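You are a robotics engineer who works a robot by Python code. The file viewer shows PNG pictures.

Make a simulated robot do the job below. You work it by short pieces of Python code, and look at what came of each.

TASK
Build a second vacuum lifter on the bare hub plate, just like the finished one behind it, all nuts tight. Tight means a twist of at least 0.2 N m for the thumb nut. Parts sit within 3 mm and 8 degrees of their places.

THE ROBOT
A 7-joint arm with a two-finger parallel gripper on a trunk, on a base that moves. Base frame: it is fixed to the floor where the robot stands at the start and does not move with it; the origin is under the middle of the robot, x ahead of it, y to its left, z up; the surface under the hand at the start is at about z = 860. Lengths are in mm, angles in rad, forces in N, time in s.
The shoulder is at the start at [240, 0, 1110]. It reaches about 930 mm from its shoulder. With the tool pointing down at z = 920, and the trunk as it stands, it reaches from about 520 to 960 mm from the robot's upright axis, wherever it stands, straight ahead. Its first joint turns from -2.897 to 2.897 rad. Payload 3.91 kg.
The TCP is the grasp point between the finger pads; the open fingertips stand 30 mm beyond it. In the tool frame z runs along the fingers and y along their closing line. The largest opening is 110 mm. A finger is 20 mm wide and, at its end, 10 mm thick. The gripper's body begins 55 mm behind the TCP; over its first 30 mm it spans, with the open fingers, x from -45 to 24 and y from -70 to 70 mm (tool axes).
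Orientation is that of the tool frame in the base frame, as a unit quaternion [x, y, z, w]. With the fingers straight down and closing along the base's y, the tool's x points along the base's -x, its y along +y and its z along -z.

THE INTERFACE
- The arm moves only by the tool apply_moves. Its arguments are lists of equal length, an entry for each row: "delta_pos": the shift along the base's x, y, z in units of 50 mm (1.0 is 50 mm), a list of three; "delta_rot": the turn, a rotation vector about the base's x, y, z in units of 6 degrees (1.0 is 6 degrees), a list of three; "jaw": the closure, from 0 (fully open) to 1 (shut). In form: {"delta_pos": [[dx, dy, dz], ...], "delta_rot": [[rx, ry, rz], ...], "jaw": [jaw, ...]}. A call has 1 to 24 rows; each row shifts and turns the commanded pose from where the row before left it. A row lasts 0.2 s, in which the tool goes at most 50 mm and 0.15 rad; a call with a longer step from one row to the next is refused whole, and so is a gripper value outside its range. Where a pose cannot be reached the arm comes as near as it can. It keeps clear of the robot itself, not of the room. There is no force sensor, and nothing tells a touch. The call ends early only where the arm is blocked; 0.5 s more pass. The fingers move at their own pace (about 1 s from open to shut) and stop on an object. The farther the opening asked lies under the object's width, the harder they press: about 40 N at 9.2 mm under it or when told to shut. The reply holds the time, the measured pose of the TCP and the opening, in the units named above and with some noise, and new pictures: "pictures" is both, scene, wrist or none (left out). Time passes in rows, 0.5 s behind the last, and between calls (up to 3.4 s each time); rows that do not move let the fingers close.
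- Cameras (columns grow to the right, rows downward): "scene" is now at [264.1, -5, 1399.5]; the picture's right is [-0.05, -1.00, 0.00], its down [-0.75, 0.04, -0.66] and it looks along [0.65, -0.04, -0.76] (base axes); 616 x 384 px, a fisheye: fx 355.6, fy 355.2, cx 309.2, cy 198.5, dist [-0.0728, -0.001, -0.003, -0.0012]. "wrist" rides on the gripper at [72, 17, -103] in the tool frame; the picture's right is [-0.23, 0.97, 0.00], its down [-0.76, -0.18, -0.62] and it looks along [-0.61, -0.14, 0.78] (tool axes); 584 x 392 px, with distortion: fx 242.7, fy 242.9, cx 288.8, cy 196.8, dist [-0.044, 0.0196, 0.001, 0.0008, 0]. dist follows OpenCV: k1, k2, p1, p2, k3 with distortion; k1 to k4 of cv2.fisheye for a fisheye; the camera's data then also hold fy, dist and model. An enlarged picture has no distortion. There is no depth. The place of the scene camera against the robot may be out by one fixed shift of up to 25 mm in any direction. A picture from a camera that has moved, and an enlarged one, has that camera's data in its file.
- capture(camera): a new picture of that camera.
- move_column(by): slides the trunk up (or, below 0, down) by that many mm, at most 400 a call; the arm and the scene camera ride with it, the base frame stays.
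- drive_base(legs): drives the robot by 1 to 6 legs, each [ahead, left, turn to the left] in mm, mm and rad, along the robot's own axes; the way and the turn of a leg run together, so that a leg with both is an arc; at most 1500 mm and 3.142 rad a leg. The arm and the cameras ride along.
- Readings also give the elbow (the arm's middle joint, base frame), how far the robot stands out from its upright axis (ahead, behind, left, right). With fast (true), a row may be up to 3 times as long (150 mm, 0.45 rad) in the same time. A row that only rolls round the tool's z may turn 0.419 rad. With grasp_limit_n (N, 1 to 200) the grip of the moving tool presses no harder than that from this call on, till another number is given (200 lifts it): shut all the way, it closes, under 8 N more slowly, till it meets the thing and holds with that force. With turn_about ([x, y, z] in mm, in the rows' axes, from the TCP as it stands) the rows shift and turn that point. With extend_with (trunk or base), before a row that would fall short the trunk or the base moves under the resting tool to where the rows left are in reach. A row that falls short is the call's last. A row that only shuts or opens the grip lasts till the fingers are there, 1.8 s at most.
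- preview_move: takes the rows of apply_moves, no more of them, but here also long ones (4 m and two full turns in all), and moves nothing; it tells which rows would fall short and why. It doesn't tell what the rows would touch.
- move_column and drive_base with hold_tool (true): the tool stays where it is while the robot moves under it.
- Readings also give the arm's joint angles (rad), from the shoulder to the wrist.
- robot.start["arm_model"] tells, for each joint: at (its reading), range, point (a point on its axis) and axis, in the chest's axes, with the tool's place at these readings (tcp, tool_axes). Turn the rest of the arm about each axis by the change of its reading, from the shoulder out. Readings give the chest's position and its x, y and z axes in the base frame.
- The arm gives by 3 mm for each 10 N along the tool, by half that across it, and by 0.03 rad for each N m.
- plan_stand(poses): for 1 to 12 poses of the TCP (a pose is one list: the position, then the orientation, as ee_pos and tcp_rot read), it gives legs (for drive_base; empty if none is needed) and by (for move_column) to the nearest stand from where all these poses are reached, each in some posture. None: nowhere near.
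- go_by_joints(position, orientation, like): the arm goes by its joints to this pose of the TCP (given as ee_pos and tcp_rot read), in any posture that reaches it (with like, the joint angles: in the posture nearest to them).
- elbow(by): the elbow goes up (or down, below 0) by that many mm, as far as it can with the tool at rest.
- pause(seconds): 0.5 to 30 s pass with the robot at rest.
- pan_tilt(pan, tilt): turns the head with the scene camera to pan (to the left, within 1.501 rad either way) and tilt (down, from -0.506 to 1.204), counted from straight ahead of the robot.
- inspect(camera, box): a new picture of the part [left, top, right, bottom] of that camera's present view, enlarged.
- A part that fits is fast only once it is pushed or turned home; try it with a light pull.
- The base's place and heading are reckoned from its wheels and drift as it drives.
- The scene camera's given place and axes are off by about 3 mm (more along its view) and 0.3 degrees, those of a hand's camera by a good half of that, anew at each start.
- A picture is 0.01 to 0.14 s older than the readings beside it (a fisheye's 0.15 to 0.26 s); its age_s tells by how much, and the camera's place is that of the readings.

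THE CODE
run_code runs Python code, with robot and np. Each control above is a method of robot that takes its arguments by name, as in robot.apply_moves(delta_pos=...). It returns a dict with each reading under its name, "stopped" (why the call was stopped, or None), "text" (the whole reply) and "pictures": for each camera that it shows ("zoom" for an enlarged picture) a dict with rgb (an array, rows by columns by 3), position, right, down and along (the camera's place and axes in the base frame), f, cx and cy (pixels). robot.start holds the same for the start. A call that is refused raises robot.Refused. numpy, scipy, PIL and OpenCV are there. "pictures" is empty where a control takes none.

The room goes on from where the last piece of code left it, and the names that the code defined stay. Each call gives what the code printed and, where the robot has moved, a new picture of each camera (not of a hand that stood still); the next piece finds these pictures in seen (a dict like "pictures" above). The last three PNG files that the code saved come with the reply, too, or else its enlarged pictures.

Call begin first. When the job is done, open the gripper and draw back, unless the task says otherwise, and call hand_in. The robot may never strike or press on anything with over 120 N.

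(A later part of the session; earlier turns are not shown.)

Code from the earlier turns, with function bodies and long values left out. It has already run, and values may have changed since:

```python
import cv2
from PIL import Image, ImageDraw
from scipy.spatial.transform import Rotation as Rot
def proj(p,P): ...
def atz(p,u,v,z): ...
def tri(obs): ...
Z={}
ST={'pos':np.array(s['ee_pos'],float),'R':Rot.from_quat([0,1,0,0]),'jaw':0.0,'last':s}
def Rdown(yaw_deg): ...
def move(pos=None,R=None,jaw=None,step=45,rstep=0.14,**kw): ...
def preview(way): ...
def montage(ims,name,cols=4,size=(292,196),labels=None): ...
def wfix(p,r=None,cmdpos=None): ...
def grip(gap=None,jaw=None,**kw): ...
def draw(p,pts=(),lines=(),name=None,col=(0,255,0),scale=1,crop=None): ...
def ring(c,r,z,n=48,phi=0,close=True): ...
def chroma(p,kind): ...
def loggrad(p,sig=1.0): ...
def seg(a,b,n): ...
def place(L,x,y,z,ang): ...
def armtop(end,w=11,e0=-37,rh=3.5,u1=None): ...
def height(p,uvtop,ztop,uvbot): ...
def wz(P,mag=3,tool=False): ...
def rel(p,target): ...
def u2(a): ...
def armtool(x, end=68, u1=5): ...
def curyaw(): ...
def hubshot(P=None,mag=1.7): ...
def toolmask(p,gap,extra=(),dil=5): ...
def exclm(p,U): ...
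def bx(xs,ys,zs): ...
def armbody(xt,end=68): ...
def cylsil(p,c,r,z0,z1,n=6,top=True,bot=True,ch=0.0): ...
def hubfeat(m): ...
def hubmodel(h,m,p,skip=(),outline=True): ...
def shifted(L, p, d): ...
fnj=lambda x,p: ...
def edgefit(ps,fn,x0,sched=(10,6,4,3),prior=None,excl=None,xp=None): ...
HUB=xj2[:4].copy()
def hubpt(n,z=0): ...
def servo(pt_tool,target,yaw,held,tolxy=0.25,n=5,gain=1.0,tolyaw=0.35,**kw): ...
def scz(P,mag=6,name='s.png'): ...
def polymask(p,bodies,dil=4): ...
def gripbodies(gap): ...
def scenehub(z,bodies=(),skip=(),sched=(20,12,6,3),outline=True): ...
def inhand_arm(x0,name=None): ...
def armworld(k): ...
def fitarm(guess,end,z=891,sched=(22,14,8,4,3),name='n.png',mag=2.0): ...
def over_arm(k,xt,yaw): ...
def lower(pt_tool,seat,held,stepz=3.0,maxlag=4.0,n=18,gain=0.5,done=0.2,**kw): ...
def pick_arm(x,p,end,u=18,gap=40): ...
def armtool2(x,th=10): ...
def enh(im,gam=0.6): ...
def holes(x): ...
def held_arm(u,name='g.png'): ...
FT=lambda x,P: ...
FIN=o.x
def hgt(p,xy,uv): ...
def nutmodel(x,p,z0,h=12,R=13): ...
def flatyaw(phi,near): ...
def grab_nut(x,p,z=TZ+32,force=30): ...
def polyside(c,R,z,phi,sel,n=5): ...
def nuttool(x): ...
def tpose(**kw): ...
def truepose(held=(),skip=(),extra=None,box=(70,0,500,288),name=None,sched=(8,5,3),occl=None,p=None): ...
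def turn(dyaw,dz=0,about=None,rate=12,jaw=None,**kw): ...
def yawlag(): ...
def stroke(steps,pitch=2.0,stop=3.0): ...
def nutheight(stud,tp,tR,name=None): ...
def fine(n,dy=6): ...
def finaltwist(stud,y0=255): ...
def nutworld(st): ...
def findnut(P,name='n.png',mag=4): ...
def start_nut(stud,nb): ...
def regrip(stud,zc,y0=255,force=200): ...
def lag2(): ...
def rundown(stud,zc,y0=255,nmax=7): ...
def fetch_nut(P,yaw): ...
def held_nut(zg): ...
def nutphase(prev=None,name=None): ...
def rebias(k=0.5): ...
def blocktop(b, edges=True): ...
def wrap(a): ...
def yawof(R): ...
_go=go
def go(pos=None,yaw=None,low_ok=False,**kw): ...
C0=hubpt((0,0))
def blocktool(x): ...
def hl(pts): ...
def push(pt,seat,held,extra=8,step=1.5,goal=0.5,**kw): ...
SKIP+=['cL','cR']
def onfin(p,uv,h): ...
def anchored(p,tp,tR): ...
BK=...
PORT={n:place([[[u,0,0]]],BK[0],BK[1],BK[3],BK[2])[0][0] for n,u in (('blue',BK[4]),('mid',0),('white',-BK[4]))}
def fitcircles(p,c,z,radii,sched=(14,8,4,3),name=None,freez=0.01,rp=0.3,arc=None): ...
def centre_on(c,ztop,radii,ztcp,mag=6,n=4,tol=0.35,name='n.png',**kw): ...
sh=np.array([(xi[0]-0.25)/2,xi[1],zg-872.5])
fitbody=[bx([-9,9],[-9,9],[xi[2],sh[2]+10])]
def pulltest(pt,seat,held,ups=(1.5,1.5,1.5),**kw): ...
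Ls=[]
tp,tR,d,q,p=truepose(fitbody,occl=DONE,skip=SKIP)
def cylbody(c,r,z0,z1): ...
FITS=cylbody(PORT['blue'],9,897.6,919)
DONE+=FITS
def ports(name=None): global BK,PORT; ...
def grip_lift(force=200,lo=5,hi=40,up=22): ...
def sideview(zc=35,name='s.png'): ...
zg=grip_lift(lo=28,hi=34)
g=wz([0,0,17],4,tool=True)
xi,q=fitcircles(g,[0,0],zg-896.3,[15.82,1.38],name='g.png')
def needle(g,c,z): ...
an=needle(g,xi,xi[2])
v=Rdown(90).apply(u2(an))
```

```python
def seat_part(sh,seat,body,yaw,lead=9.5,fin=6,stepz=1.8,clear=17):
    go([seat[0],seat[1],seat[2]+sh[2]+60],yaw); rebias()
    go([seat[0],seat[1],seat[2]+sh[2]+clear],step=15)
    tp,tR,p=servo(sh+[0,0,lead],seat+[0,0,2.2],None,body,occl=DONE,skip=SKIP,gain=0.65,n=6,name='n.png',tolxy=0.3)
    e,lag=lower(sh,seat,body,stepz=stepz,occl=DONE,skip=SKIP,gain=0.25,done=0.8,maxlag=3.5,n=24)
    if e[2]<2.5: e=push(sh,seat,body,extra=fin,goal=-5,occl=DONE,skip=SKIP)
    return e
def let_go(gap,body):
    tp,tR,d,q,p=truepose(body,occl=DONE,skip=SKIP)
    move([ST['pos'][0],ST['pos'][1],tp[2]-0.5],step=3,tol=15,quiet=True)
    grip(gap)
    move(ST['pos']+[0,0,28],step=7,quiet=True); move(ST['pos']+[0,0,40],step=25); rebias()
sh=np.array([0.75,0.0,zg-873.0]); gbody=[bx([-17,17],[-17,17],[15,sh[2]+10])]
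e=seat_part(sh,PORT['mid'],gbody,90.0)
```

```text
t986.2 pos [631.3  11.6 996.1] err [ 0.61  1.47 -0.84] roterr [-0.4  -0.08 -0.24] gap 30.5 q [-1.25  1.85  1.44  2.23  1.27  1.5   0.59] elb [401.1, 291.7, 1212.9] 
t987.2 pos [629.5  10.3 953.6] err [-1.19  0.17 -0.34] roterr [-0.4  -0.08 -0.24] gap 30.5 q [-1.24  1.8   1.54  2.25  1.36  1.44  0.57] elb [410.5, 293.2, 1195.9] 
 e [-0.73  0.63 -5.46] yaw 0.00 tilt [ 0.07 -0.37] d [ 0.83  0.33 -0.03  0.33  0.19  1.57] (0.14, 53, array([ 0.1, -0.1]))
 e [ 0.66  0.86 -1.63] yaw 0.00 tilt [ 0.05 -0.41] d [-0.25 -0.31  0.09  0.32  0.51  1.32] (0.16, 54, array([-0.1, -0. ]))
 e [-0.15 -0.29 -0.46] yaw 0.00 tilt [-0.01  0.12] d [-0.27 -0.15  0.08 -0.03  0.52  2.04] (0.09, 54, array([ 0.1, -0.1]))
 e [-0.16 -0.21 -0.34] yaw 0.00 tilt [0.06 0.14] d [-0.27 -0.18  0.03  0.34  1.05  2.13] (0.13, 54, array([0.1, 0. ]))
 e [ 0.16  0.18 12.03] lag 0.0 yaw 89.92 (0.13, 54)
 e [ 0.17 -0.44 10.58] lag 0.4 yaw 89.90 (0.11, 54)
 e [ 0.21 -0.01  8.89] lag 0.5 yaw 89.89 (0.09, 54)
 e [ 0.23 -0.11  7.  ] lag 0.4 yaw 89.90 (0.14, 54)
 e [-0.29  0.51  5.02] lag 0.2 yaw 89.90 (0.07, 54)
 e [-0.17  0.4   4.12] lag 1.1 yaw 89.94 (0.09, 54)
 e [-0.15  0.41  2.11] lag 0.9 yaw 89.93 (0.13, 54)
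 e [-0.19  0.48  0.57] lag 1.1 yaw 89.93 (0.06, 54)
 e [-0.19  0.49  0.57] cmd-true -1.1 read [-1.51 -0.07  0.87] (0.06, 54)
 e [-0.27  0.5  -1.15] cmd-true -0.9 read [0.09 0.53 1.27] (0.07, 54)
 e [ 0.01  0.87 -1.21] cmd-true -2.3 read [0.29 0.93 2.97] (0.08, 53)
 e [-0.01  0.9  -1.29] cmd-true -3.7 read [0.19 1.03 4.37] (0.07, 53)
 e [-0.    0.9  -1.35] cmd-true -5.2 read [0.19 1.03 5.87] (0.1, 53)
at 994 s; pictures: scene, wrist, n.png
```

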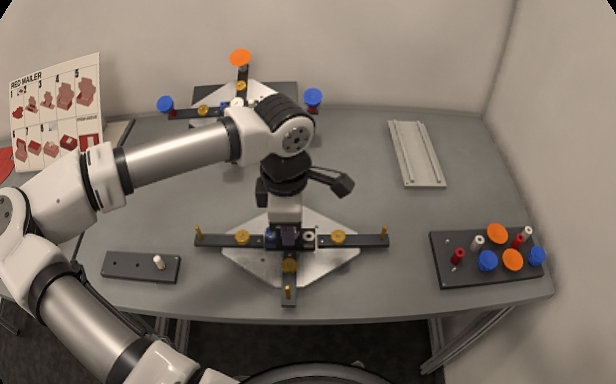

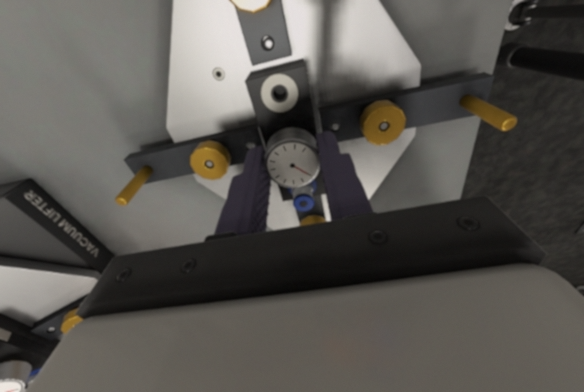

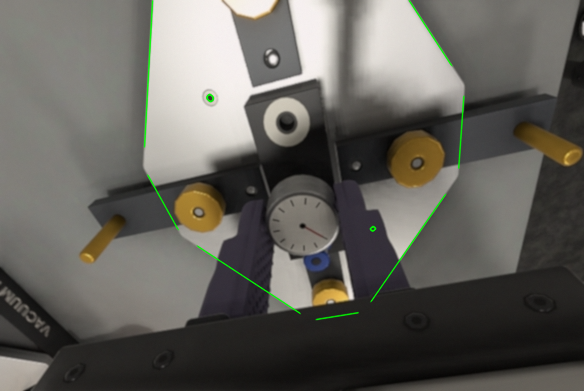

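```python
let_go(46,gbody)
FITS+=cylbody(PORT['mid'],16.5,897.6,922); DONE+=FITS[-1:]
z=scz(PORT['mid'])
go([C0[0],C0[1]-15,970],jaw=1-60/110); ports()
go([600,200,995],90); go([571.9,247.2,980],90.3,jaw=1-32/110); rebias()
go([571.9,247.2,945],step=15)
p=wz([571.9,247.2,890],6); Image.fromarray(enh(p['rgb'],1.0)).save('n.png')
```

```text
t995.7 pos [630.2   9.9 933.7] err [-0.31 -0.77 -1.4 ] roterr [-0.   -0.16  0.  ] gap 46.7 q [-1.23  1.79  1.59  2.26  1.42  1.42  0.55] elb [412.1, 293.5, 1186.6] 
t997.8 pos [ 629.3    9.7 1002.7] err [-1.21 -0.97 -0.4 ] roterr [-0.08 -0.08  0.08] gap 46.7 q [-1.25  1.86  1.42  2.23  1.25  1.51  0.59] elb [401.2, 293.9, 1218.6] 
t998.7 pos [630.9  -4.7 969.5] err [ 0.16  0.01 -0.5 ] roterr [-0.   -0.16  0.08] gap 60.3 q [-1.2   1.83  1.51  2.25  1.33  1.45  0.53] elb [418.5, 286.5, 1209.7] 
[630.51   9.98  89.67] (0.23, 99, 189) {'blue': array([630.7 ,  42.98, 897.6 ]), 'mid': array([630.51,   9.98, 897.6 ]), 'white': array([630.32, -23.02, 897.6 ])}
t1000.5 pos [597.8 197.2 994.5] err [-2.2 -2.8 -0.5] roterr [-0.08 -0.08  0.08] gap 60.3 q [-1.67  1.78  1.44  2.12  1.32  1.57  1.11] elb [261.9, 327.7, 1190.4] 
t1001.5 pos [573.3 244.6 979.2] err [ 1.4 -2.6 -0.8] roterr [-0.16 -0.16  0.19] gap 32.6 q [-1.79  1.75  1.47  2.11  1.37  1.57  1.23] elb [216.4, 326.9, 1177.6] 
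t1002.5 pos [570.2 245.7 945.2] err [-1.7 -1.5  0.2] roterr [-0.08 -0.08  0.19] gap 32.6 q [-1.79  1.71  1.54  2.13  1.44  1.52  1.23] elb [217.6, 332.2, 1161.5]
at 1003 s; pictures: scene, wrist, s.png, n.png
```

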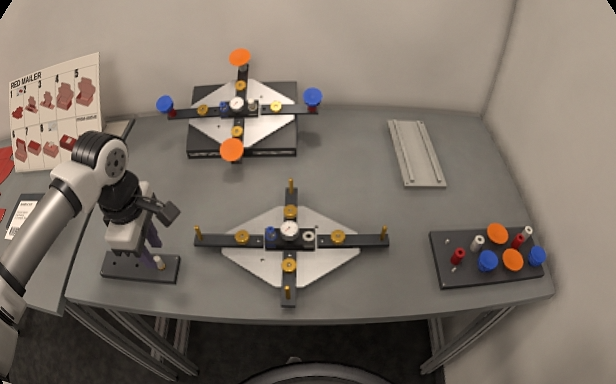

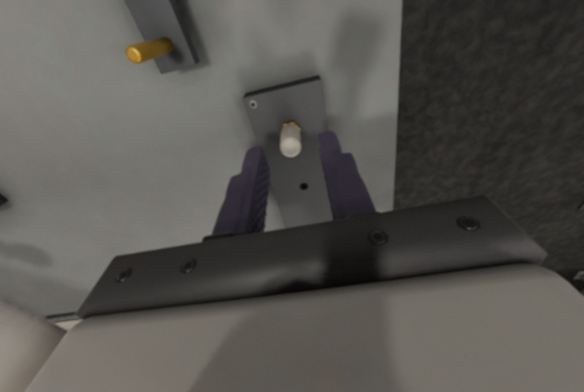

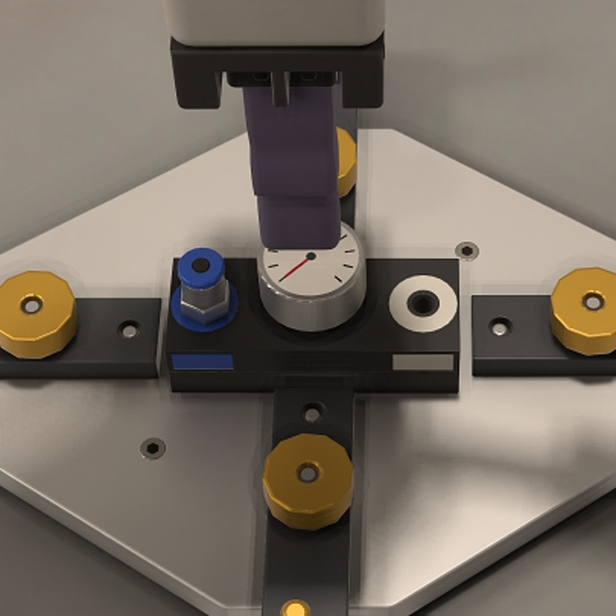

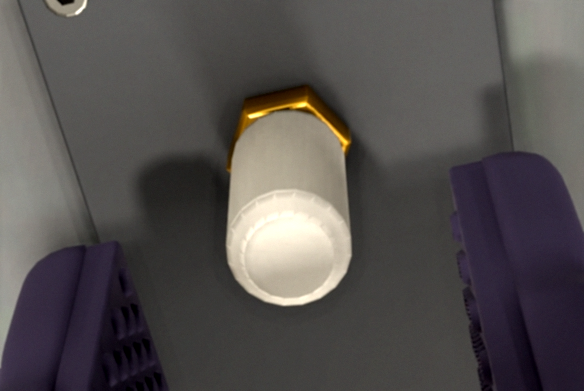

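```python
def cylmodel(x,p,tool=False):
    # x: cx,cy,r,z of top rim,z of bottom rim
    return cylsil(p,x[:2],x[2],x[4],x[3],n=14)+[ring(x[:2],x[2],x[3],30)]
def fitcyl(p,c,r,ztop,zbot,sched=(16,10,5,3),name='n.png',pri=(9,9,0.4,0.01,3)):
    x,q=edgefit(p,cylmodel,[c[0],c[1],r,ztop,zbot],sched=sched,excl=exclm,prior=pri)
    if name: draw(p,[],cylmodel(x,p),name)
    return x,q
def centre_cyl(c,r,ztop,zbot,ztcp,n=4,tol=0.4,mag=5):
    for i in range(n):
        p=wz([c[0],c[1],(ztop+zbot)/2],mag); p['mask']=toolmask(p,ST['last']['finger_gap'],dil=2)
        x,q=fitcyl(p,c,r,ztop,zbot); c=x[:2]; r=x[2]; zbot=x[4]
        e=np.array([c[0],c[1],ztcp])-p['tp']; print(' centre e',e,x,q)
        if (np.linalg.norm(e[:2])<tol and abs(e[2])<1.0) or i==n-1: return x,p
        move(ST['pos']+e*(0.7 if np.linalg.norm(e)<3 else 1),step=7,quiet=True)
c=atz(p,289,247,901);print(c)
x,p=centre_cyl(c,7.2,901,878,912.5)
zg=grip_lift(lo=9,hi=17)
go([680,30,1040],90)
zs,w=sideview()
g=wz([0,0,20],6,tool=True); g['mask']=toolmask(g,13,dil=1)
xi,q=fitcyl(g,[0,0],x[2],zg-901,zg-x[4],name='g.png',pri=(9,9,0.1,0.01,1));print(xi,q,zg)
```

```text
[572.56 248.16 901.  ]
 centre e [  1.69   1.87 -32.24] [572.7  248.34   7.13 901.   876.63] (0.24, 88, 89)
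 centre e [-0.5  -2.1  -1.25] [572.35 246.9    7.11 901.   877.93] (0.31, 81, 89)
 centre e [-0.48 -1.22 -0.25] [572.2  247.48   7.09 901.   877.94] (0.29, 82, 89)
 centre e [-0.39  0.29 -0.28] [571.87 247.85   7.11 901.   877.73] (0.3, 78, 89)
t1005.6 pos [571.7 247.6 913.8] err [-1.2   0.85  2.1 ] roterr [-0.08 -0.08  0.19] gap 12.3 q [-1.78  1.67  1.61  2.12  1.5   1.48  1.22] elb [220.0, 336.2, 1146.6] 
t1007.8 pos [571.7 248.3 934.6] err [-1.2   1.55  0.9 ] roterr [-0.08 -0.08  0.19] gap 12.3 q [-1.78  1.7   1.56  2.12  1.46  1.51  1.23] elb [219.2, 336.6, 1158.1] 
t1008.8 pos [ 573.   246.9 1000. ] err [0.1  0.15 1.3 ] roterr [-0.16 -0.16  0.19] gap 12.3 q [-1.79  1.77  1.43  2.09  1.32  1.59  1.24] elb [220.9, 326.8, 1189.5] 
t1010.7 pos [ 676.4   30.5 1039.9] err [-3.6  0.5 -0.1] roterr [0.08 0.08 0.16] gap 12.3 q [-1.2   1.92  1.42  2.03  1.19  1.55  0.72] elb [412.8, 277.4, 1242.6] 
t1012.0 pos [ 677.    1. 1041.] err [-3.  1.  1.] roterr [-0.12 -0.01  0.2 ] gap 12.3 q [-0.93  1.89  1.57  1.71  0.9   1.87  0.75] elb [491.5, 230.7, 1227.3] 
t1013.4 pos [ 676.9    0.5 1040.8] err [-3.1  0.5  0.8] roterr [ 0.16 -0.32  0.  ] gap 12.3 q [-1.13  1.89  1.39  2.04  1.21  1.58  0.64] elb [437.6, 269.6, 1231.2] 
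[-0.59 -0.1   6.81 11.78 35.11] (0.72, 36, 89) 912.7810102703347
at 1013 s; pictures: scene, wrist, n.png, s.png, g.png
```

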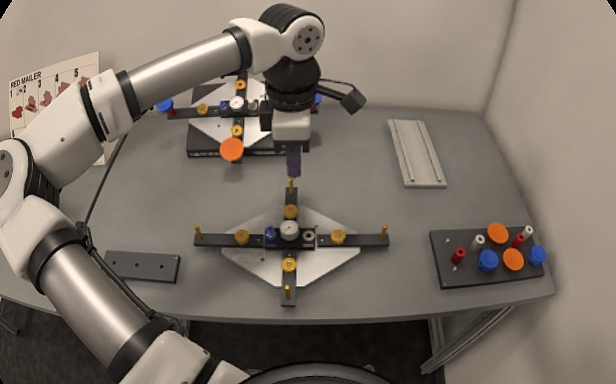

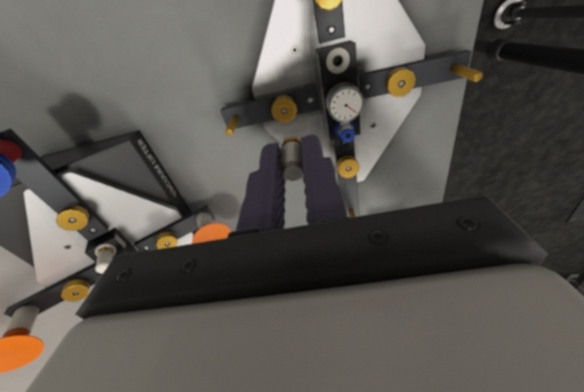

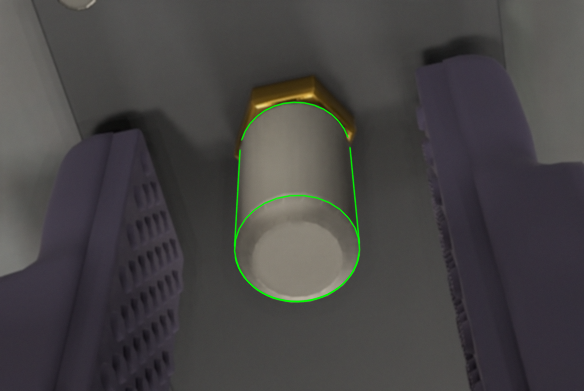

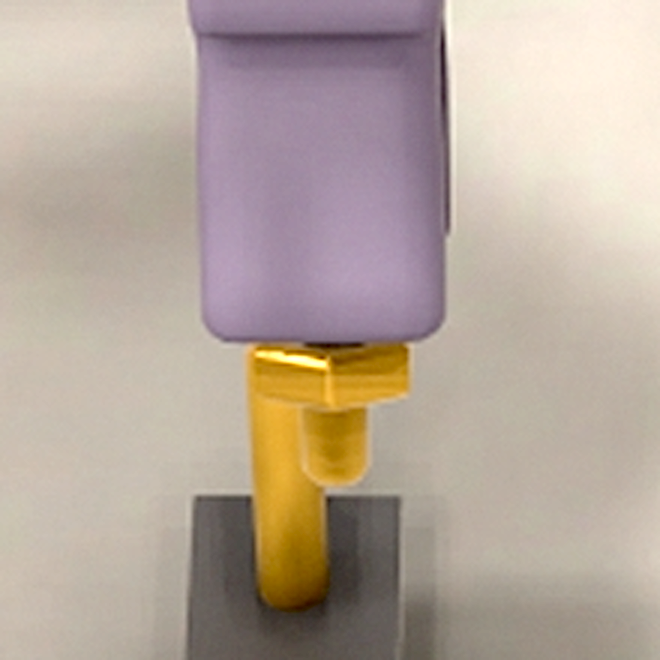

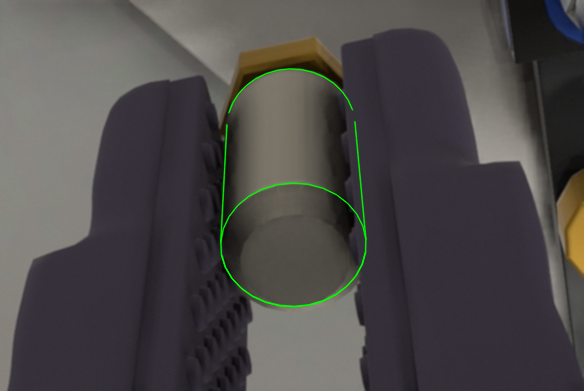

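```python
sh=np.array([0.25,0.1,zg-873.8]); sbody=[bx([-9,9],[-9,9],[9,sh[2]+10])]
e=seat_part(sh,PORT['white'],sbody,90.0,clear=18)
```

```text
t1014.4 pos [628.8 -21.9 996.5] err [-1.52  1.12 -0.08] roterr [-0.   -0.16  0.16] gap 12.3 q [-1.17  1.86  1.43  2.24  1.26  1.5   0.49] elb [426.8, 280.5, 1213.3] 
t1015.4 pos [629.4 -22.1 954.9] err [-0.92  0.92  0.32] roterr [ 0.   -0.16  0.  ] gap 12.3 q [-1.15  1.82  1.54  2.26  1.36  1.44  0.47] elb [437.3, 279.5, 1200.9] 
 e [-0.08 -0.75 -6.2 ] yaw 0.00 tilt [-0.    0.04] d [0.27 0.27 0.06 1.05 2.1  1.16] (0.2, 63, array([0.3, 0. ]))
 e [-0.12 -0.   -2.48] yaw 0.00 tilt [-0.03  0.07] d [ 0.81  0.32 -0.39  0.87  1.76  0.85] (0.19, 62, array([0.2, 0. ]))
 e [ 0.58  0.08 -1.5 ] yaw 0.00 tilt [0.   0.07] d [0.49 0.32 0.39 1.11 2.24 1.21] (0.23, 62, array([0.2, 0.1]))
 e [ 0.3  -0.14 -0.48] yaw 0.00 tilt [-0.06  0.  ] d [-0.05  0.57  0.26  0.82  1.84  1.19] (0.23, 62, array([0.2, 0.1]))
 e [-0.68 -0.08  0.66] yaw 0.00 tilt [-0.05  0.01] d [0.73 0.89 0.17 0.51 1.39 1.28] (0.24, 61, array([0.3, 0.1]))
 e [-0.99  0.17  0.37] yaw 0.00 tilt [0.   0.07] d [ 0.47  0.43 -0.53  0.48  1.47  2.02] (0.21, 62, array([0.2, 0. ]))
 e [ 1.   -0.2  11.32] lag 0.0 yaw 90.05 (0.21, 62)
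 e [ 0.04 -0.87  9.64] lag 0.1 yaw 90.11 (0.27, 61)
 e [ 0.01 -0.9   8.85] lag 1.1 yaw 90.07 (0.27, 61)
 e [-0.04  0.08  5.66] lag -0.3 yaw 90.09 (0.2, 61)
 e [-0.05  0.15  4.72] lag 0.6 yaw 90.08 (0.22, 60)
 e [0.04 0.16 3.48] lag 1.2 yaw 90.08 (0.23, 60)
 e [0.15 0.22 1.25] lag 0.7 yaw 90.08 (0.22, 60)
 e [ 0.08 -0.11  0.23] lag 1.5 yaw 90.10 (0.25, 59)
 e [ 0.08 -0.1   0.22] cmd-true -1.3 read [-0.54 -0.34  0.72] (0.24, 59)
 e [0.16 0.48 0.24] cmd-true -2.8 read [-0.04  0.86  4.02] (0.26, 59)
 e [0.2  0.44 0.21] cmd-true -4.3 read [-0.04  0.76  5.52] (0.22, 59)
 e [0.27 0.46 0.16] cmd-true -5.8 read [0.06 0.76 7.02] (0.21, 59)
 e [0.21 0.45 0.04] cmd-true -7.1 read [0.06 0.66 8.52] (0.21, 58)
at 1023 s; pictures: scene, wrist, n.png
```

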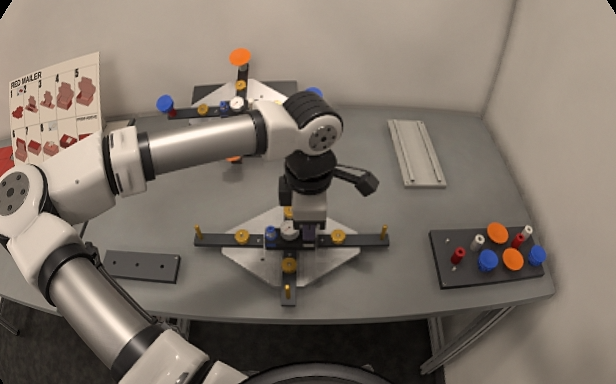

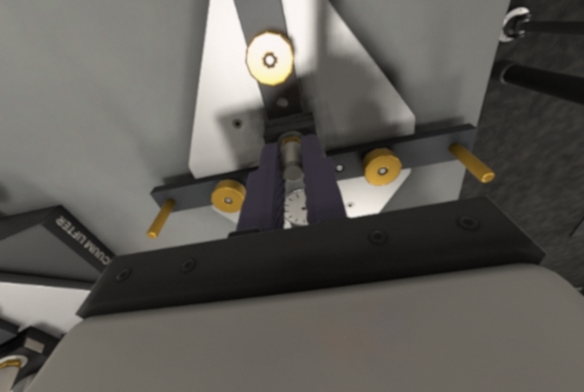

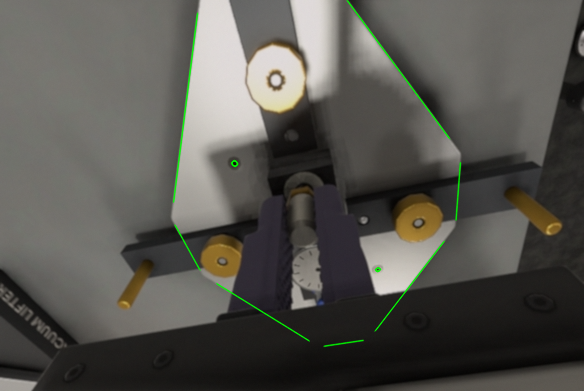

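```python
let_go(28,sbody)
FITS+=cylbody(PORT['white'],9,897.6,928); DONE+=FITS[-1:]
go([560,250,1060],90)
z=scz(C0+[0,0,20]); Z['blockdone']=z
zt1=scz([600,-400,885],mag=4.6,name='a.png'); Z['tray']=zt1
zf2=scz([930,134,970],mag=3.4,name='b.png')
```

```text
t1024.3 pos [630.4 -24.  936.7] err [ 0.36 -0.74  0.58] roterr [ 0.16 -0.   -0.  ] gap 28.6 q [-1.14  1.8   1.58  2.26  1.4   1.42  0.46] elb [440.0, 281.8, 1190.9] 
t1026.5 pos [ 629.1  -23.6 1006. ] err [-0.94 -0.34  1.88] roterr [0.16 0.   0.08] gap 28.6 q [-1.16  1.87  1.42  2.23  1.24  1.5   0.5 ] elb [429.1, 279.6, 1221.8] 
t1028.6 pos [ 560.1  249.4 1058.7] err [ 0.1 -0.6 -1.3] roterr [-0.24 -0.24 -0.  ] gap 28.6 q [-1.81  1.81  1.29  2.05  1.23  1.7   1.27] elb [211.1, 322.7, 1206.0]
at 1029 s; pictures: scene, wrist, s.png, a.png, b.png
```

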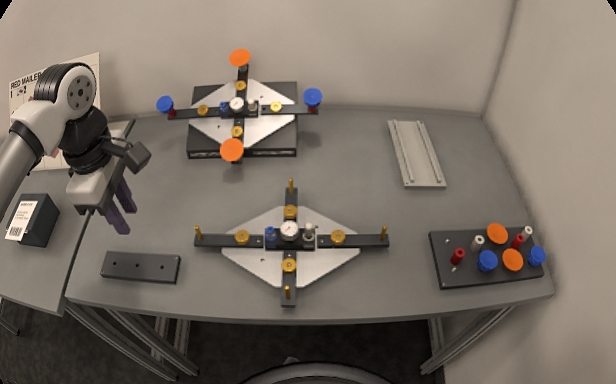

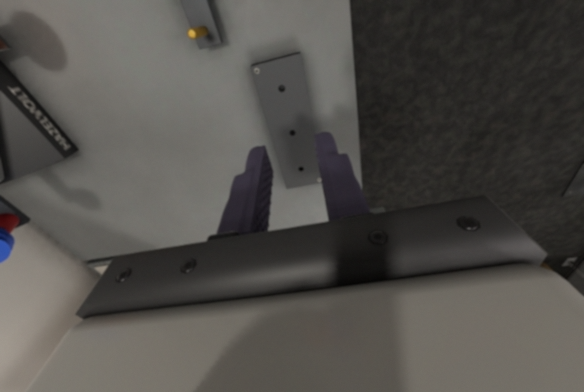

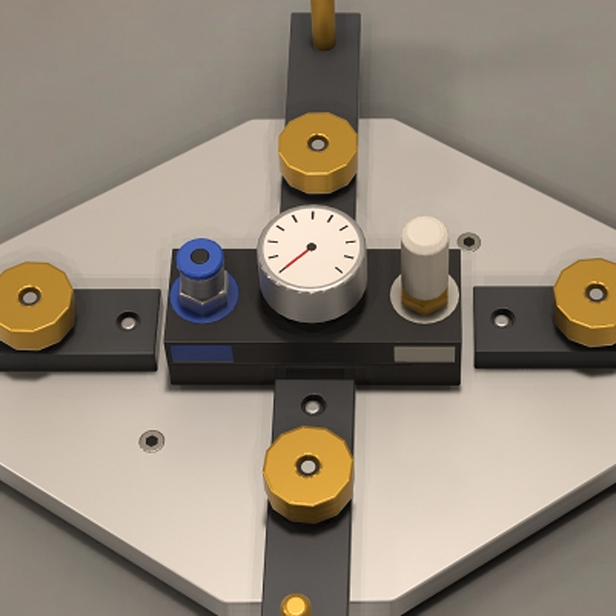

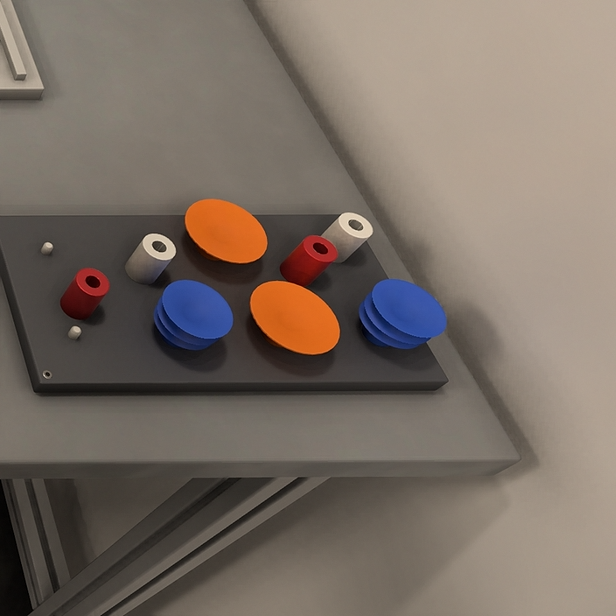

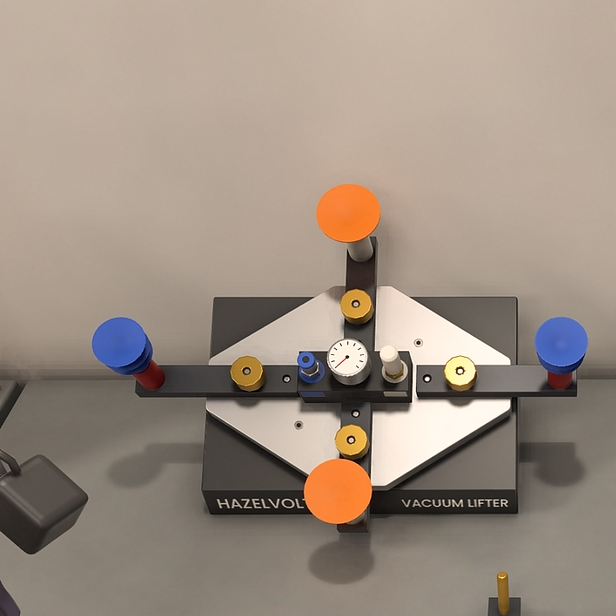

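```python
go([700,0,1060],60,jaw=0)
Rv=Rdown(55)*Rot.from_euler('y',-45,degrees=True)
preview([([730,10,1040],Rv),([730,10,975],Rv)])
move([730,10,1040],Rv,step=20,rstep=0.1); move([730,10,975],Rv,step=15)
v1=wz(FT(FIN,[-114,0,35]),3.5)
move([730,10,1060],Rv,step=20)
Rv2=Rdown(25)*Rot.from_euler('y',-40,degrees=True)
move([770,-90,1050],Rv2,step=20,rstep=0.1)
v2=wz(FT(FIN,[0,-167,40]),3.5)
Image.fromarray(enh(v1['rgb'],0.7)[::-1,::-1]).save('a.png');Image.fromarray(enh(v2['rgb'],0.7)[::-1,::-1]).save('b.png')
```

```text
t1030.6 pos [ 701.    -1.7 1059.8] err [ 1.  -1.7 -0.2] roterr [-0.06  0.1   0.1 ] gap 109.8 q [-1.08  1.9   1.38  1.93  1.19  1.62  1.2 ] elb [449.3, 256.7, 1234.6] 
every row is in reach
t1032.7 pos [ 731.8   10.1 1040.3] err [1.8 0.1 0.3] roterr [ 0.01 -0.03 -0.21] gap 109.8 q [-0.89  2.04  1.6   2.15  1.83  1.76  0.95] elb [493.1, 203.7, 1272.5] 
t1034.1 pos [730.6   8.3 973.1] err [ 0.6 -1.7 -1.9] roterr [ 0.01 -0.03 -0.21] gap 109.8 q [-0.84  1.95  1.75  2.18  1.96  1.73  0.86] elb [511.5, 206.7, 1236.3] 
t1035.4 pos [ 729.7    9.3 1060.4] err [-0.3 -0.7  0.4] roterr [-0.24  0.12 -0.17] gap 109.8 q [-0.91  2.05  1.55  2.15  1.8   1.78  0.98] elb [482.1, 205.4, 1277.7] 
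t1037.1 pos [ 771.   -91.  1049.7] err [ 1.  -1.  -0.3] roterr [-0.29  0.06 -0.27] gap 109.8 q [-0.79  1.93  1.5   2.1   1.92  1.58  1.37] elb [525.3, 189.9, 1237.8]
at 1037 s; pictures: scene, wrist, a.png, b.png
```

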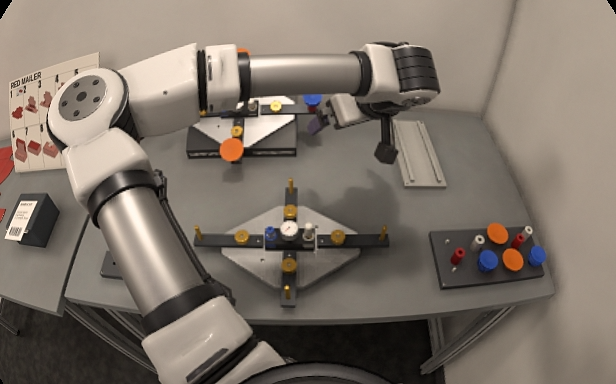

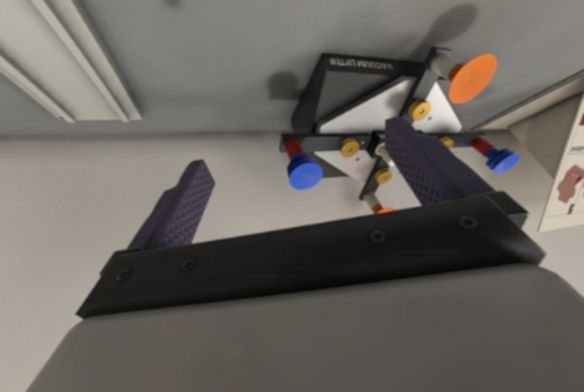

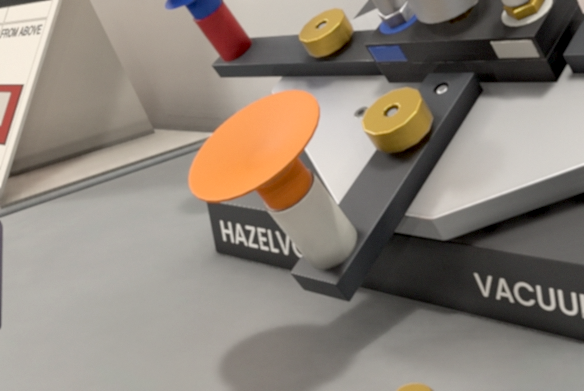

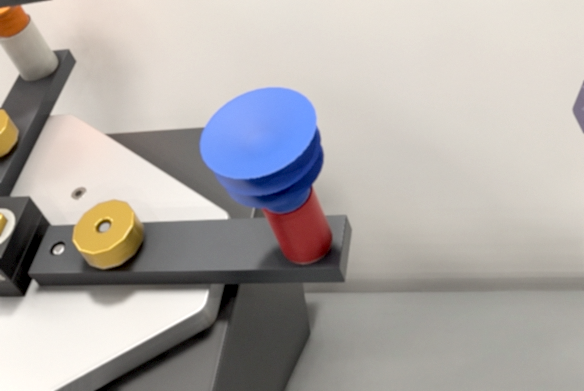

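```python
def go(pos=None,yaw=None,low_ok=False,**kw):
    if yaw is not None and not low_ok:
        zmin=min(ST['pos'][2],ST['pos'][2] if pos is None else pos[2])
        assert not (abs(yaw-curyaw())>25 and zmin<958),'large turn low down'
        assert -100<yaw<300
    return _go(pos,yaw,**kw)
move([720,-150,1050],Rdown(25),step=20,rstep=0.1); ST['yaw']=25
go([600,-390,1000],0); rebias()
t1=wz([590,-400,885],1.6)
preview([([590,-400,1000],Rdown(-90))])
go([590,-400,1000],-90); rebias()
t2=wz([590,-400,885],1.6)
Image.fromarray(t1['rgb']).save('a.png');Image.fromarray(t2['rgb']).save('b.png')
```

```text
t1038.9 pos [ 720.5 -151.7 1050.4] err [ 0.5 -1.7  0.4] roterr [-0.11 -0.02 -0.29] gap 109.8 q [-0.67  1.79  1.37  1.82  1.31  1.71  1.52] elb [560.1, 165.5, 1196.4] 
t1040.7 pos [ 600.1 -389.  1001. ] err [0.1 1.  1. ] roterr [0.11 0.11 0.11] gap 109.8 q [-0.08  1.76  1.49  1.78  1.36  1.61  1.43] elb [616.4, -29.5, 1183.6] 
every row is in reach
t1043.4 pos [ 590.6 -400.8  998.6] err [ 0.6 -0.8 -1.4] roterr [0.16 0.32 0.  ] gap 109.8 q [-0.04  1.67  1.42  1.77  1.44  1.7   2.96] elb [620.1, -45.3, 1155.8]
at 1043 s; pictures: scene, wrist, a.png, b.png
```

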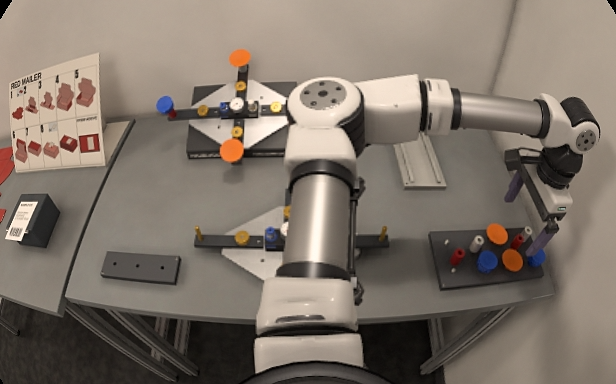

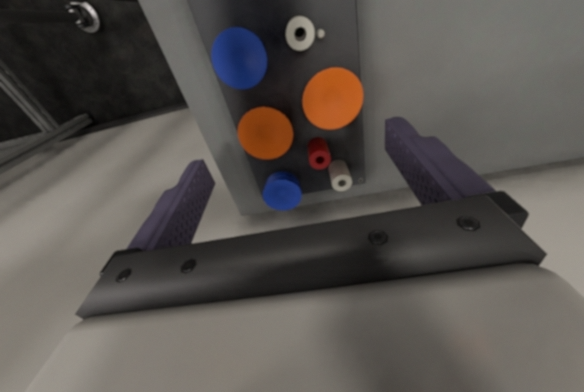

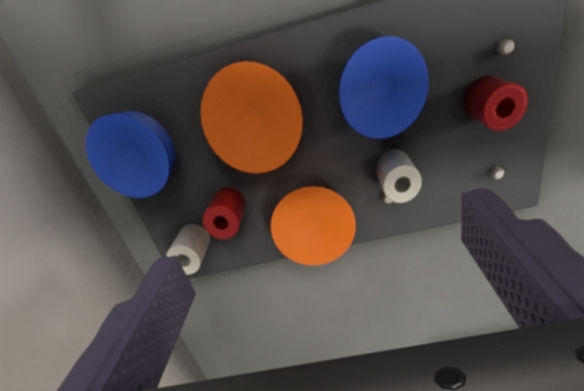

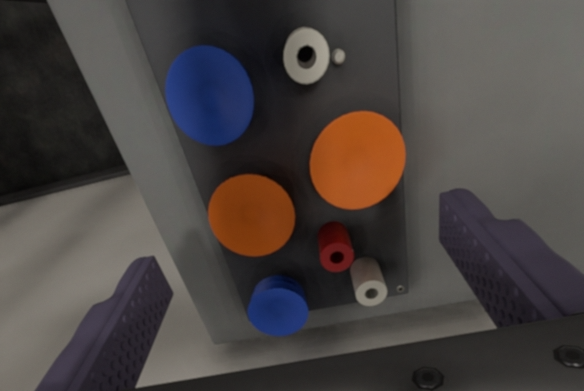

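```python
TP={}
for n,ua,ub in [('W1',(402,185),(306,53.5)),('R2',(221,222),(336.5,257)),('W2',(183,262),(371.5,293.5)),('B1',(384,88),(210,96)),('O1',(313,226),(358,161)),('O2',(251,118),(251.5,215)),('B2',(127,156),(277.5,312)),('peg',(387,200),(339,56))]:
    P,e=tri([(t1,*ua),(t2,*ub)]);TP[n]=P;print(n,P,e)
TP['R1']=atz(t1,506,107,TP['R2'][2]);print(TP['R1'],tri([(t1,506,107),(Z['tray'],93,281.5)]))
print('screw',atz(t2,400.5,288.5,873),'tray corner',atz(t1,74,94,873),'table corner',atz(t2,214,343,861))
for n,r in [('W1',9),('R1',9),('R2',9),('B1',18),('B2',18),('O1',22),('O2',22)]:
    ps=[t1] if n=='R1' else [t1,t2]
    x,q=edgefit(ps,lambda x,p:[ring(x[:2],x[3],x[2],40)]+([ring(x[:2],x[4],x[2],20)] if r==9 else []),np.r_[TP[n],r,3.8],sched=(5,3),prior=[5,5,1 if n!='R1' else .01,3,1]);print(n,x,q); TP[n]=x[:3]
# brass posts on the hub
zb_=Z['blockdone']
POST={k_:hubpt((u*np.cos(np.radians(a)),u*np.sin(np.radians(a))),10) for k_,u,a in (('F',114,0),('N',114,180),('L',167,90),('R',167,-90))};print(POST)
```

```text
W1 [ 609.15 -343.96  904.23] [0.18, 0.18]
R2 [ 606.52 -444.97  905.93] [0.11, 0.11]
W2 [ 624.2  -475.29  907.9 ] [0.46, 0.46]
B1 [ 562.68 -349.    904.61] [0.5, 0.5]
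O1 [ 626.43 -396.77  893.73] [0.42, 0.42]
O2 [ 562.3  -413.95  892.32] [0.0, 0.0]
B2 [ 562.34 -477.61  905.73] [0.17, 0.17]
peg [ 624.74 -350.14  882.92] [0.23, 0.23]
[ 582.82 -294.22  905.93] (array([ 582.6 , -294.2 ,  905.53]), [0.33, 0.33])
screw [ 648.32 -501.04  873.  ] tray corner [ 532.82 -505.71  873.  ] table corner [ 490.1 -531.7  861. ]
W1 [ 608.61 -344.56  905.26   10.02    4.04] (0.49, 124, 124)
R1 [ 582.93 -294.63  905.93    9.76    4.14] (0.07, 62, 62)
R2 [ 606.56 -445.28  905.87    9.99    3.99] (0.12, 124, 124)
B1 [ 562.92 -349.74  907.42   19.97    3.8 ] (0.44, 82, 82)
B2 [ 562.96 -476.84  907.75   19.96    3.8 ] (0.31, 77, 82)
O1 [ 625.51 -396.83  897.76   24.9     3.8 ] (0.29, 82, 82)
O2 [ 562.96 -413.39  897.26   25.05    3.8 ] (0.26, 82, 82)
{'F': array([744.73,  10.87, 883.44]), 'N': array([516.74,   9.7 , 883.44]), 'L': array([629.88, 177.28, 883.44]), 'R': array([ 631.59, -156.71,  883.44])}
at 1043 s; pictures: none, as the robot has not moved
```

```python
ANG={'F':0,'N':180,'L':90,'R':-90}
def postmodel(x,p,k,top=True):
    # x: post x,y, radius, height, arm angle, end length, half width
    z=HUB[2]+10; L=cylsil(p,x[:2],x[2],z,z+x[3],n=16,top=top)
    E=[seg([x[5],-x[6]+2,0],[x[5],x[6]-2,0],10)]+[seg([-35,s_*x[6],0],[x[5]-2,s_*x[6],0],16) for s_ in (-1,1)]
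    return L,place(E,x[0],x[1],z,x[4])
PM={}
def measure_post(k,yaws,z=975):
    P=POST[k]; ps=[]
    for yw in yaws:
        go([P[0],P[1],z+15],yw,quiet=True); rebias(); go([P[0],P[1],z-8],quiet=True)
        tp,tR,d,q,p=truepose([],occl=DONE,skip=SKIP,box=(0,0,584,392))
        g=anchored(wz(P+[0,0,18],4),tp,tR); g['mask']=toolmask(g,ST['last']['finger_gap']); ps.append(g); print(k,yw,d,q)
        go([P[0],P[1],z+15],quiet=True)
    fn=lambda x,p:postmodel(x,p,k)[0]
    x0=[P[0],P[1],3.5,38,ANG[k]+HUB[3],12,12]
    x,q=edgefit(ps,fn,x0,sched=(12,8,4,3),excl=exclm,prior=[3,3,0.5,4,.01,.01,.01]); print('post',k,x[:4],q,'shift',x[:2]-P[:2])
    PM[k]=x; return [draw(g,[],fn(x,g)+postmodel(x,g,k)[1]) for g in ps]
go([620,-250,1000],0,jaw=1-80/110)
ims=measure_post('R',[0,180])
ims+=measure_post('F',[270,90])
ims+=measure_post('L',[180,10])
montage(ims,'m.png',cols=3,size=(390,262))
```

```text
t1046.3 pos [ 620.8 -250.6 1001.8] err [ 0.8 -0.6  1.8] roterr [-0.23  0.11  0.23] gap 79.7 q [-0.48  1.74  1.42  2.05  1.35  1.62  1.55] elb [589.3, 110.4, 1180.3] 
R 0 [ 1.63  0.6  -0.5  -0.1  -0.11 -2.27] (0.47, 43, array([-0.1, -0. ]))
R 180 [ 0.17  0.7  -0.39  0.79 -0.43 -1.39] (0.12, 59, array([ 0. , -0.3]))
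post R [ 631.05 -154.45    3.39   38.47] (0.78, 117, 132) shift [-0.54  2.27]
F 270 [-0.55 -1.54 -0.39  0.37 -2.18  1.23] (0.23, 73, array([ 0.6, -0.4]))
F 90 [-0.55 -0.13  0.39  1.    1.41  2.91] (0.12, 52, array([-0.3, -0.1]))
post F [743.08   9.84   3.87  37.48] (0.64, 132, 132) shift [-1.65 -1.03]
L 180 [-0.28 -0.67  0.21 -0.14  0.07  1.11] (0.56, 41, array([-0.7,  0. ]))
L 10 [ 0.93 -0.4  -0.78  0.84 -0.13  0.91] (0.2, 53, array([ 0.3, -0.6]))
post L [630.98 174.74   3.8   37.77] (0.83, 132, 132) shift [ 1.1  -2.54]
at 1076 s; pictures: scene, wrist, m.png
```

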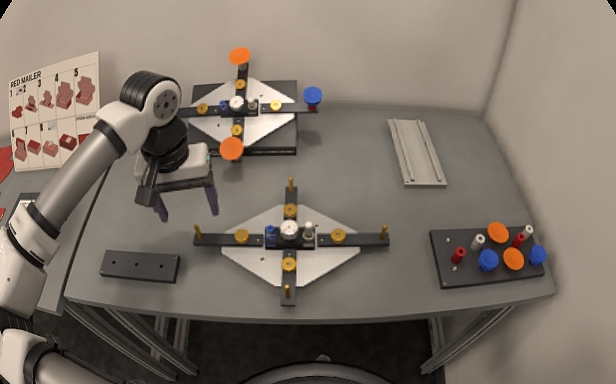

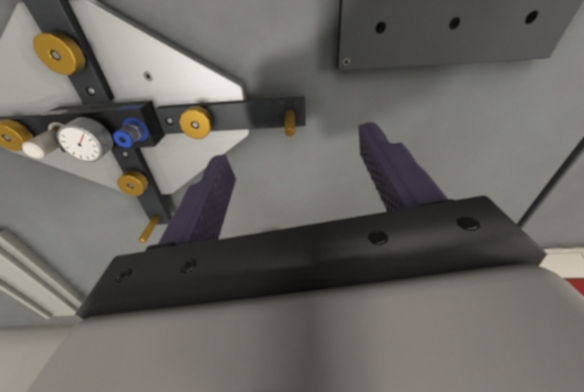

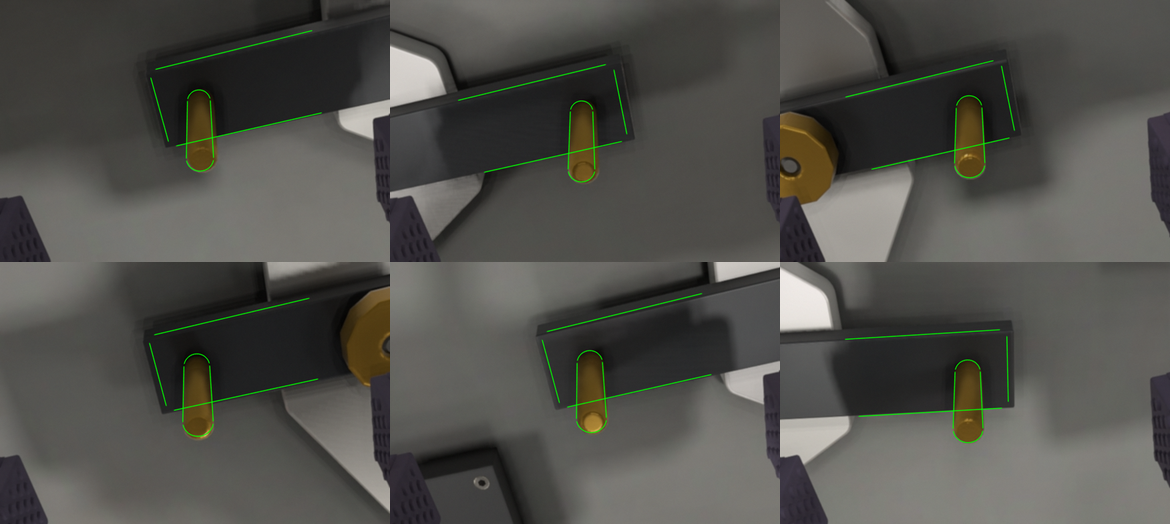

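```python
for k_ in PM: POST[k_]=np.r_[PM[k_][:2],HUB[2]+10]
POST['N']=hubpt((-112.4,0),10)
def spacermodel(x,p): return cylsil(p,x[:2],x[3],x[2]+(31.4 if x[2]<500 else -31.4),x[2],n=14,top=False)+[ring(x[:2],x[3],x[2],36),ring(x[:2],x[4],x[2],24)]
def centre_sp(c,ztcp,n=4,tol=0.5,ztop=905.7):
    for i in range(n):
        p=wz([c[0],c[1],ztop-10],4.5); p['mask']=toolmask(p,ST['last']['finger_gap'],dil=2)
        x,q=edgefit(p,spacermodel,[c[0],c[1],ztop,10,4],sched=(18,10,5,3),excl=exclm,prior=[9,9,0.01,0.2,0.2]); c=x[:2]; draw(p,[],spacermodel(x,p),'n.png')
        e=np.array([c[0],c[1],ztcp])-p['tp']; print(' centre e',e,x,q)
        assert np.linalg.norm(e[:2])<5
        if (np.linalg.norm(e[:2])<tol and abs(e[2])<1.0) or i==n-1: return x,p
        move(ST['pos']+e*(0.7 if np.linalg.norm(e)<3 else 1),step=7,quiet=True)
def fetch_spacer(n,yaw,gap=29):
    c=TP[n]; go([c[0],c[1],985],yaw,jaw=1-gap/110); rebias(); go([c[0],c[1],948],step=15,quiet=True)
    x,p=centre_sp(c,941,n=3,tol=0.7)
    x,p=centre_sp(x,917,n=3)
    r=grip(jaw=1,grasp_limit_n=30); assert 16<r['finger_gap']<22
    zg=wfix(robot.capture(camera='wrist')['pictures']['wrist'])['tp'][2]
    move(ST['pos']+[0,0,10],step=4,quiet=True); move(ST['pos']+[0,0,85],step=15); return zg
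def held_spacer(zg):
    g=wz([0,0,24],4.5,tool=True); g['mask']=toolmask(g,ST['last']['finger_gap'],dil=1)
    x,q=edgefit(g,spacermodel,[0,0,zg-905.7,10,4],sched=(14,8,4,3),excl=exclm,prior=[9,9,0.7,0.03,0.1]); draw(g,[],spacermodel(x,g),'g.png'); print('held',x,q,zg-905.7); return x
go([600,0,1010],0)
zg=fetch_spacer('R1',0)
go([POST['R'][0],POST['R'][1],1010],180); xs=held_spacer(zg)
```

```text
t1077.3 pos [ 597.9   -0.8 1011.4] err [-2.1 -0.8  1.4] roterr [-0.11  0.23  0.11] gap 79.7 q [-1.25  1.7   1.29  2.31  1.28  1.69  2.04] elb [407.7, 301.4, 1165.1] 
t1079.3 pos [ 582.9 -293.5  986.1] err [-0.03  1.13  1.1 ] roterr [0.11 0.34 0.23] gap 29.2 q [-0.36  1.81  1.49  2.07  1.31  1.53  1.43] elb [599.1, 67.3, 1199.3] 
 centre e [-0.11  0.89 -6.86] [ 582.23 -294.02  905.7     9.82    4.26] (0.47, 105, 105)
 centre e [-1.86  0.72 -0.79] [ 581.62 -293.79  905.7     9.73    4.23] (0.49, 103, 105)
 centre e [ 0.24 -0.64  0.06] [ 581.66 -294.15  905.7     9.81    4.26] (0.54, 103, 105)
 centre e [  0.25  -0.62 -23.94] [ 581.67 -294.14  905.7     9.81    4.26] (0.56, 103, 105)
 centre e [-0.75  0.17  0.62] [ 582.05 -294.08  905.7     9.82    4.25] (0.52, 96, 105)
 centre e [-0.49  0.13  0.6 ] [ 582.07 -294.08  905.7     9.83    4.25] (0.57, 100, 105)
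t1084.0 pos [ 583.  -295.   916.3] err [ 1.76 -1.26 -0.78] roterr [-0.    0.34  0.11] gap 18.7 q [-0.35  1.74  1.63  2.1   1.45  1.44  1.4 ] elb [607.1, 63.6, 1165.8] 
t1086.6 pos [ 581.9 -295.6 1013. ] err [ 0.66 -1.86  0.92] roterr [-0.    0.34  0.11] gap 18.7 q [-0.36  1.84  1.44  2.05  1.26  1.56  1.44] elb [597.9, 66.4, 1210.6] 
t1091.7 pos [ 632.1 -153.6 1011.5] err [1.05 0.85 1.5 ] roterr [ 0.   -0.23 -0.11] gap 18.7 q [-0.78  1.87  1.43  2.15  1.25  1.52 -1.38] elb [527.9, 192.5, 1218.5] 
held [-0.82  0.28 12.79  9.96  4.29] (0.4, 63, 105) 10.964383177509035
at 1092 s; pictures: scene, wrist, n.png, g.png
```

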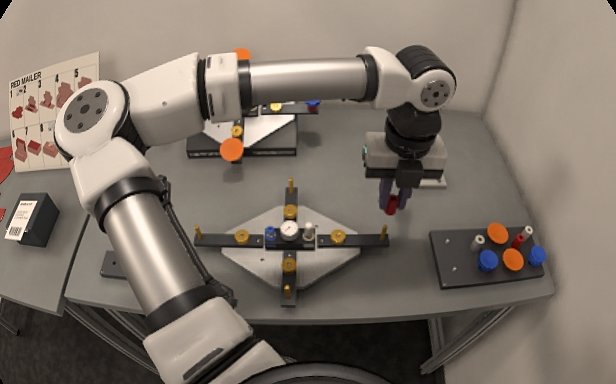

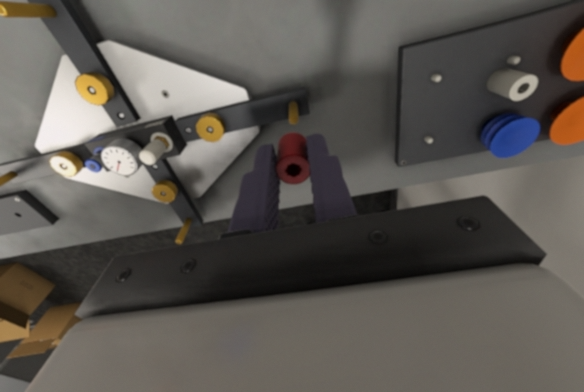

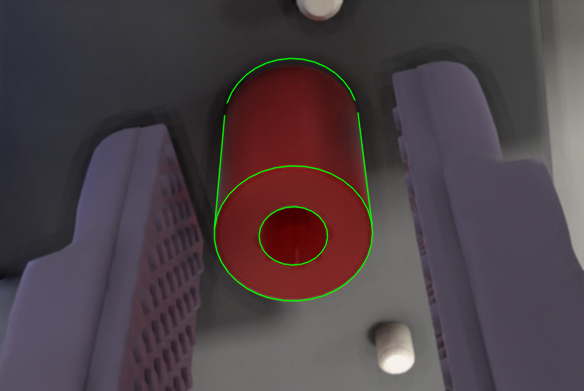

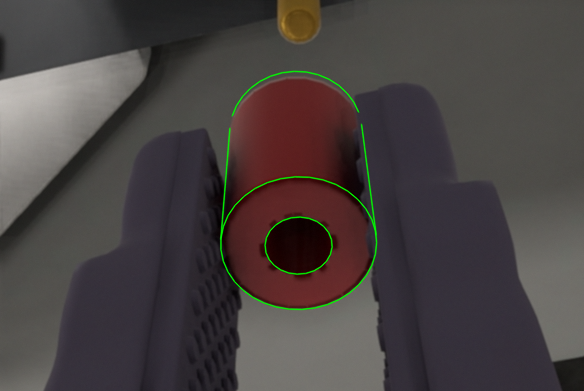

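```python
go([680,0,1040],90); rebias()
zs,w=sideview(zc=30)
def spacermodel(x,p): return cylsil(p,x[:2],x[3],x[2]+(x[5] if x[2]<500 else -x[5]),x[2],n=14,top=False)+[ring(x[:2],x[3],x[2],36),ring(x[:2],x[4],x[2],24)]
g=wz([0,0,24],4.5,tool=True); g['mask']=toolmask(g,ST['last']['finger_gap'],dil=1)
x,q=edgefit(g,spacermodel,[-0.8,0.28,12.8,10,4.3,29],sched=(6,4,3),excl=exclm,prior=[9,9,1,0.02,0.2,3]); draw(g,[],spacermodel(x,g),'g.png'); print('held',x,q)
```

```text
t1094.5 pos [ 679.9    0.5 1039.8] err [-0.1  0.5 -0.2] roterr [0.   0.   0.08] gap 18.7 q [-1.1   1.77  1.32  2.02  1.28  1.7   0.6 ] elb [451.2, 273.6, 1189.3] 
t1096.0 pos [ 680.     0.7 1040.3] err [-0.   0.7  0.3] roterr [-0.12 -0.01  0.2 ] gap 18.7 q [-0.93  1.86  1.54  1.71  0.92  1.9   0.73] elb [497.6, 233.4, 1213.1] 
t1097.4 pos [ 680.    -0.3 1039.7] err [-0.  -0.3 -0.3] roterr [ 0.08 -0.08  0.  ] gap 18.7 q [-1.13  1.9   1.41  2.03  1.2   1.57  0.65] elb [437.1, 269.8, 1230.8] 
held [-1.28  0.19 13.63 10.    4.37 29.  ] (0.24, 63, 105)
at 1097 s; pictures: scene, wrist, s.png, g.png
```

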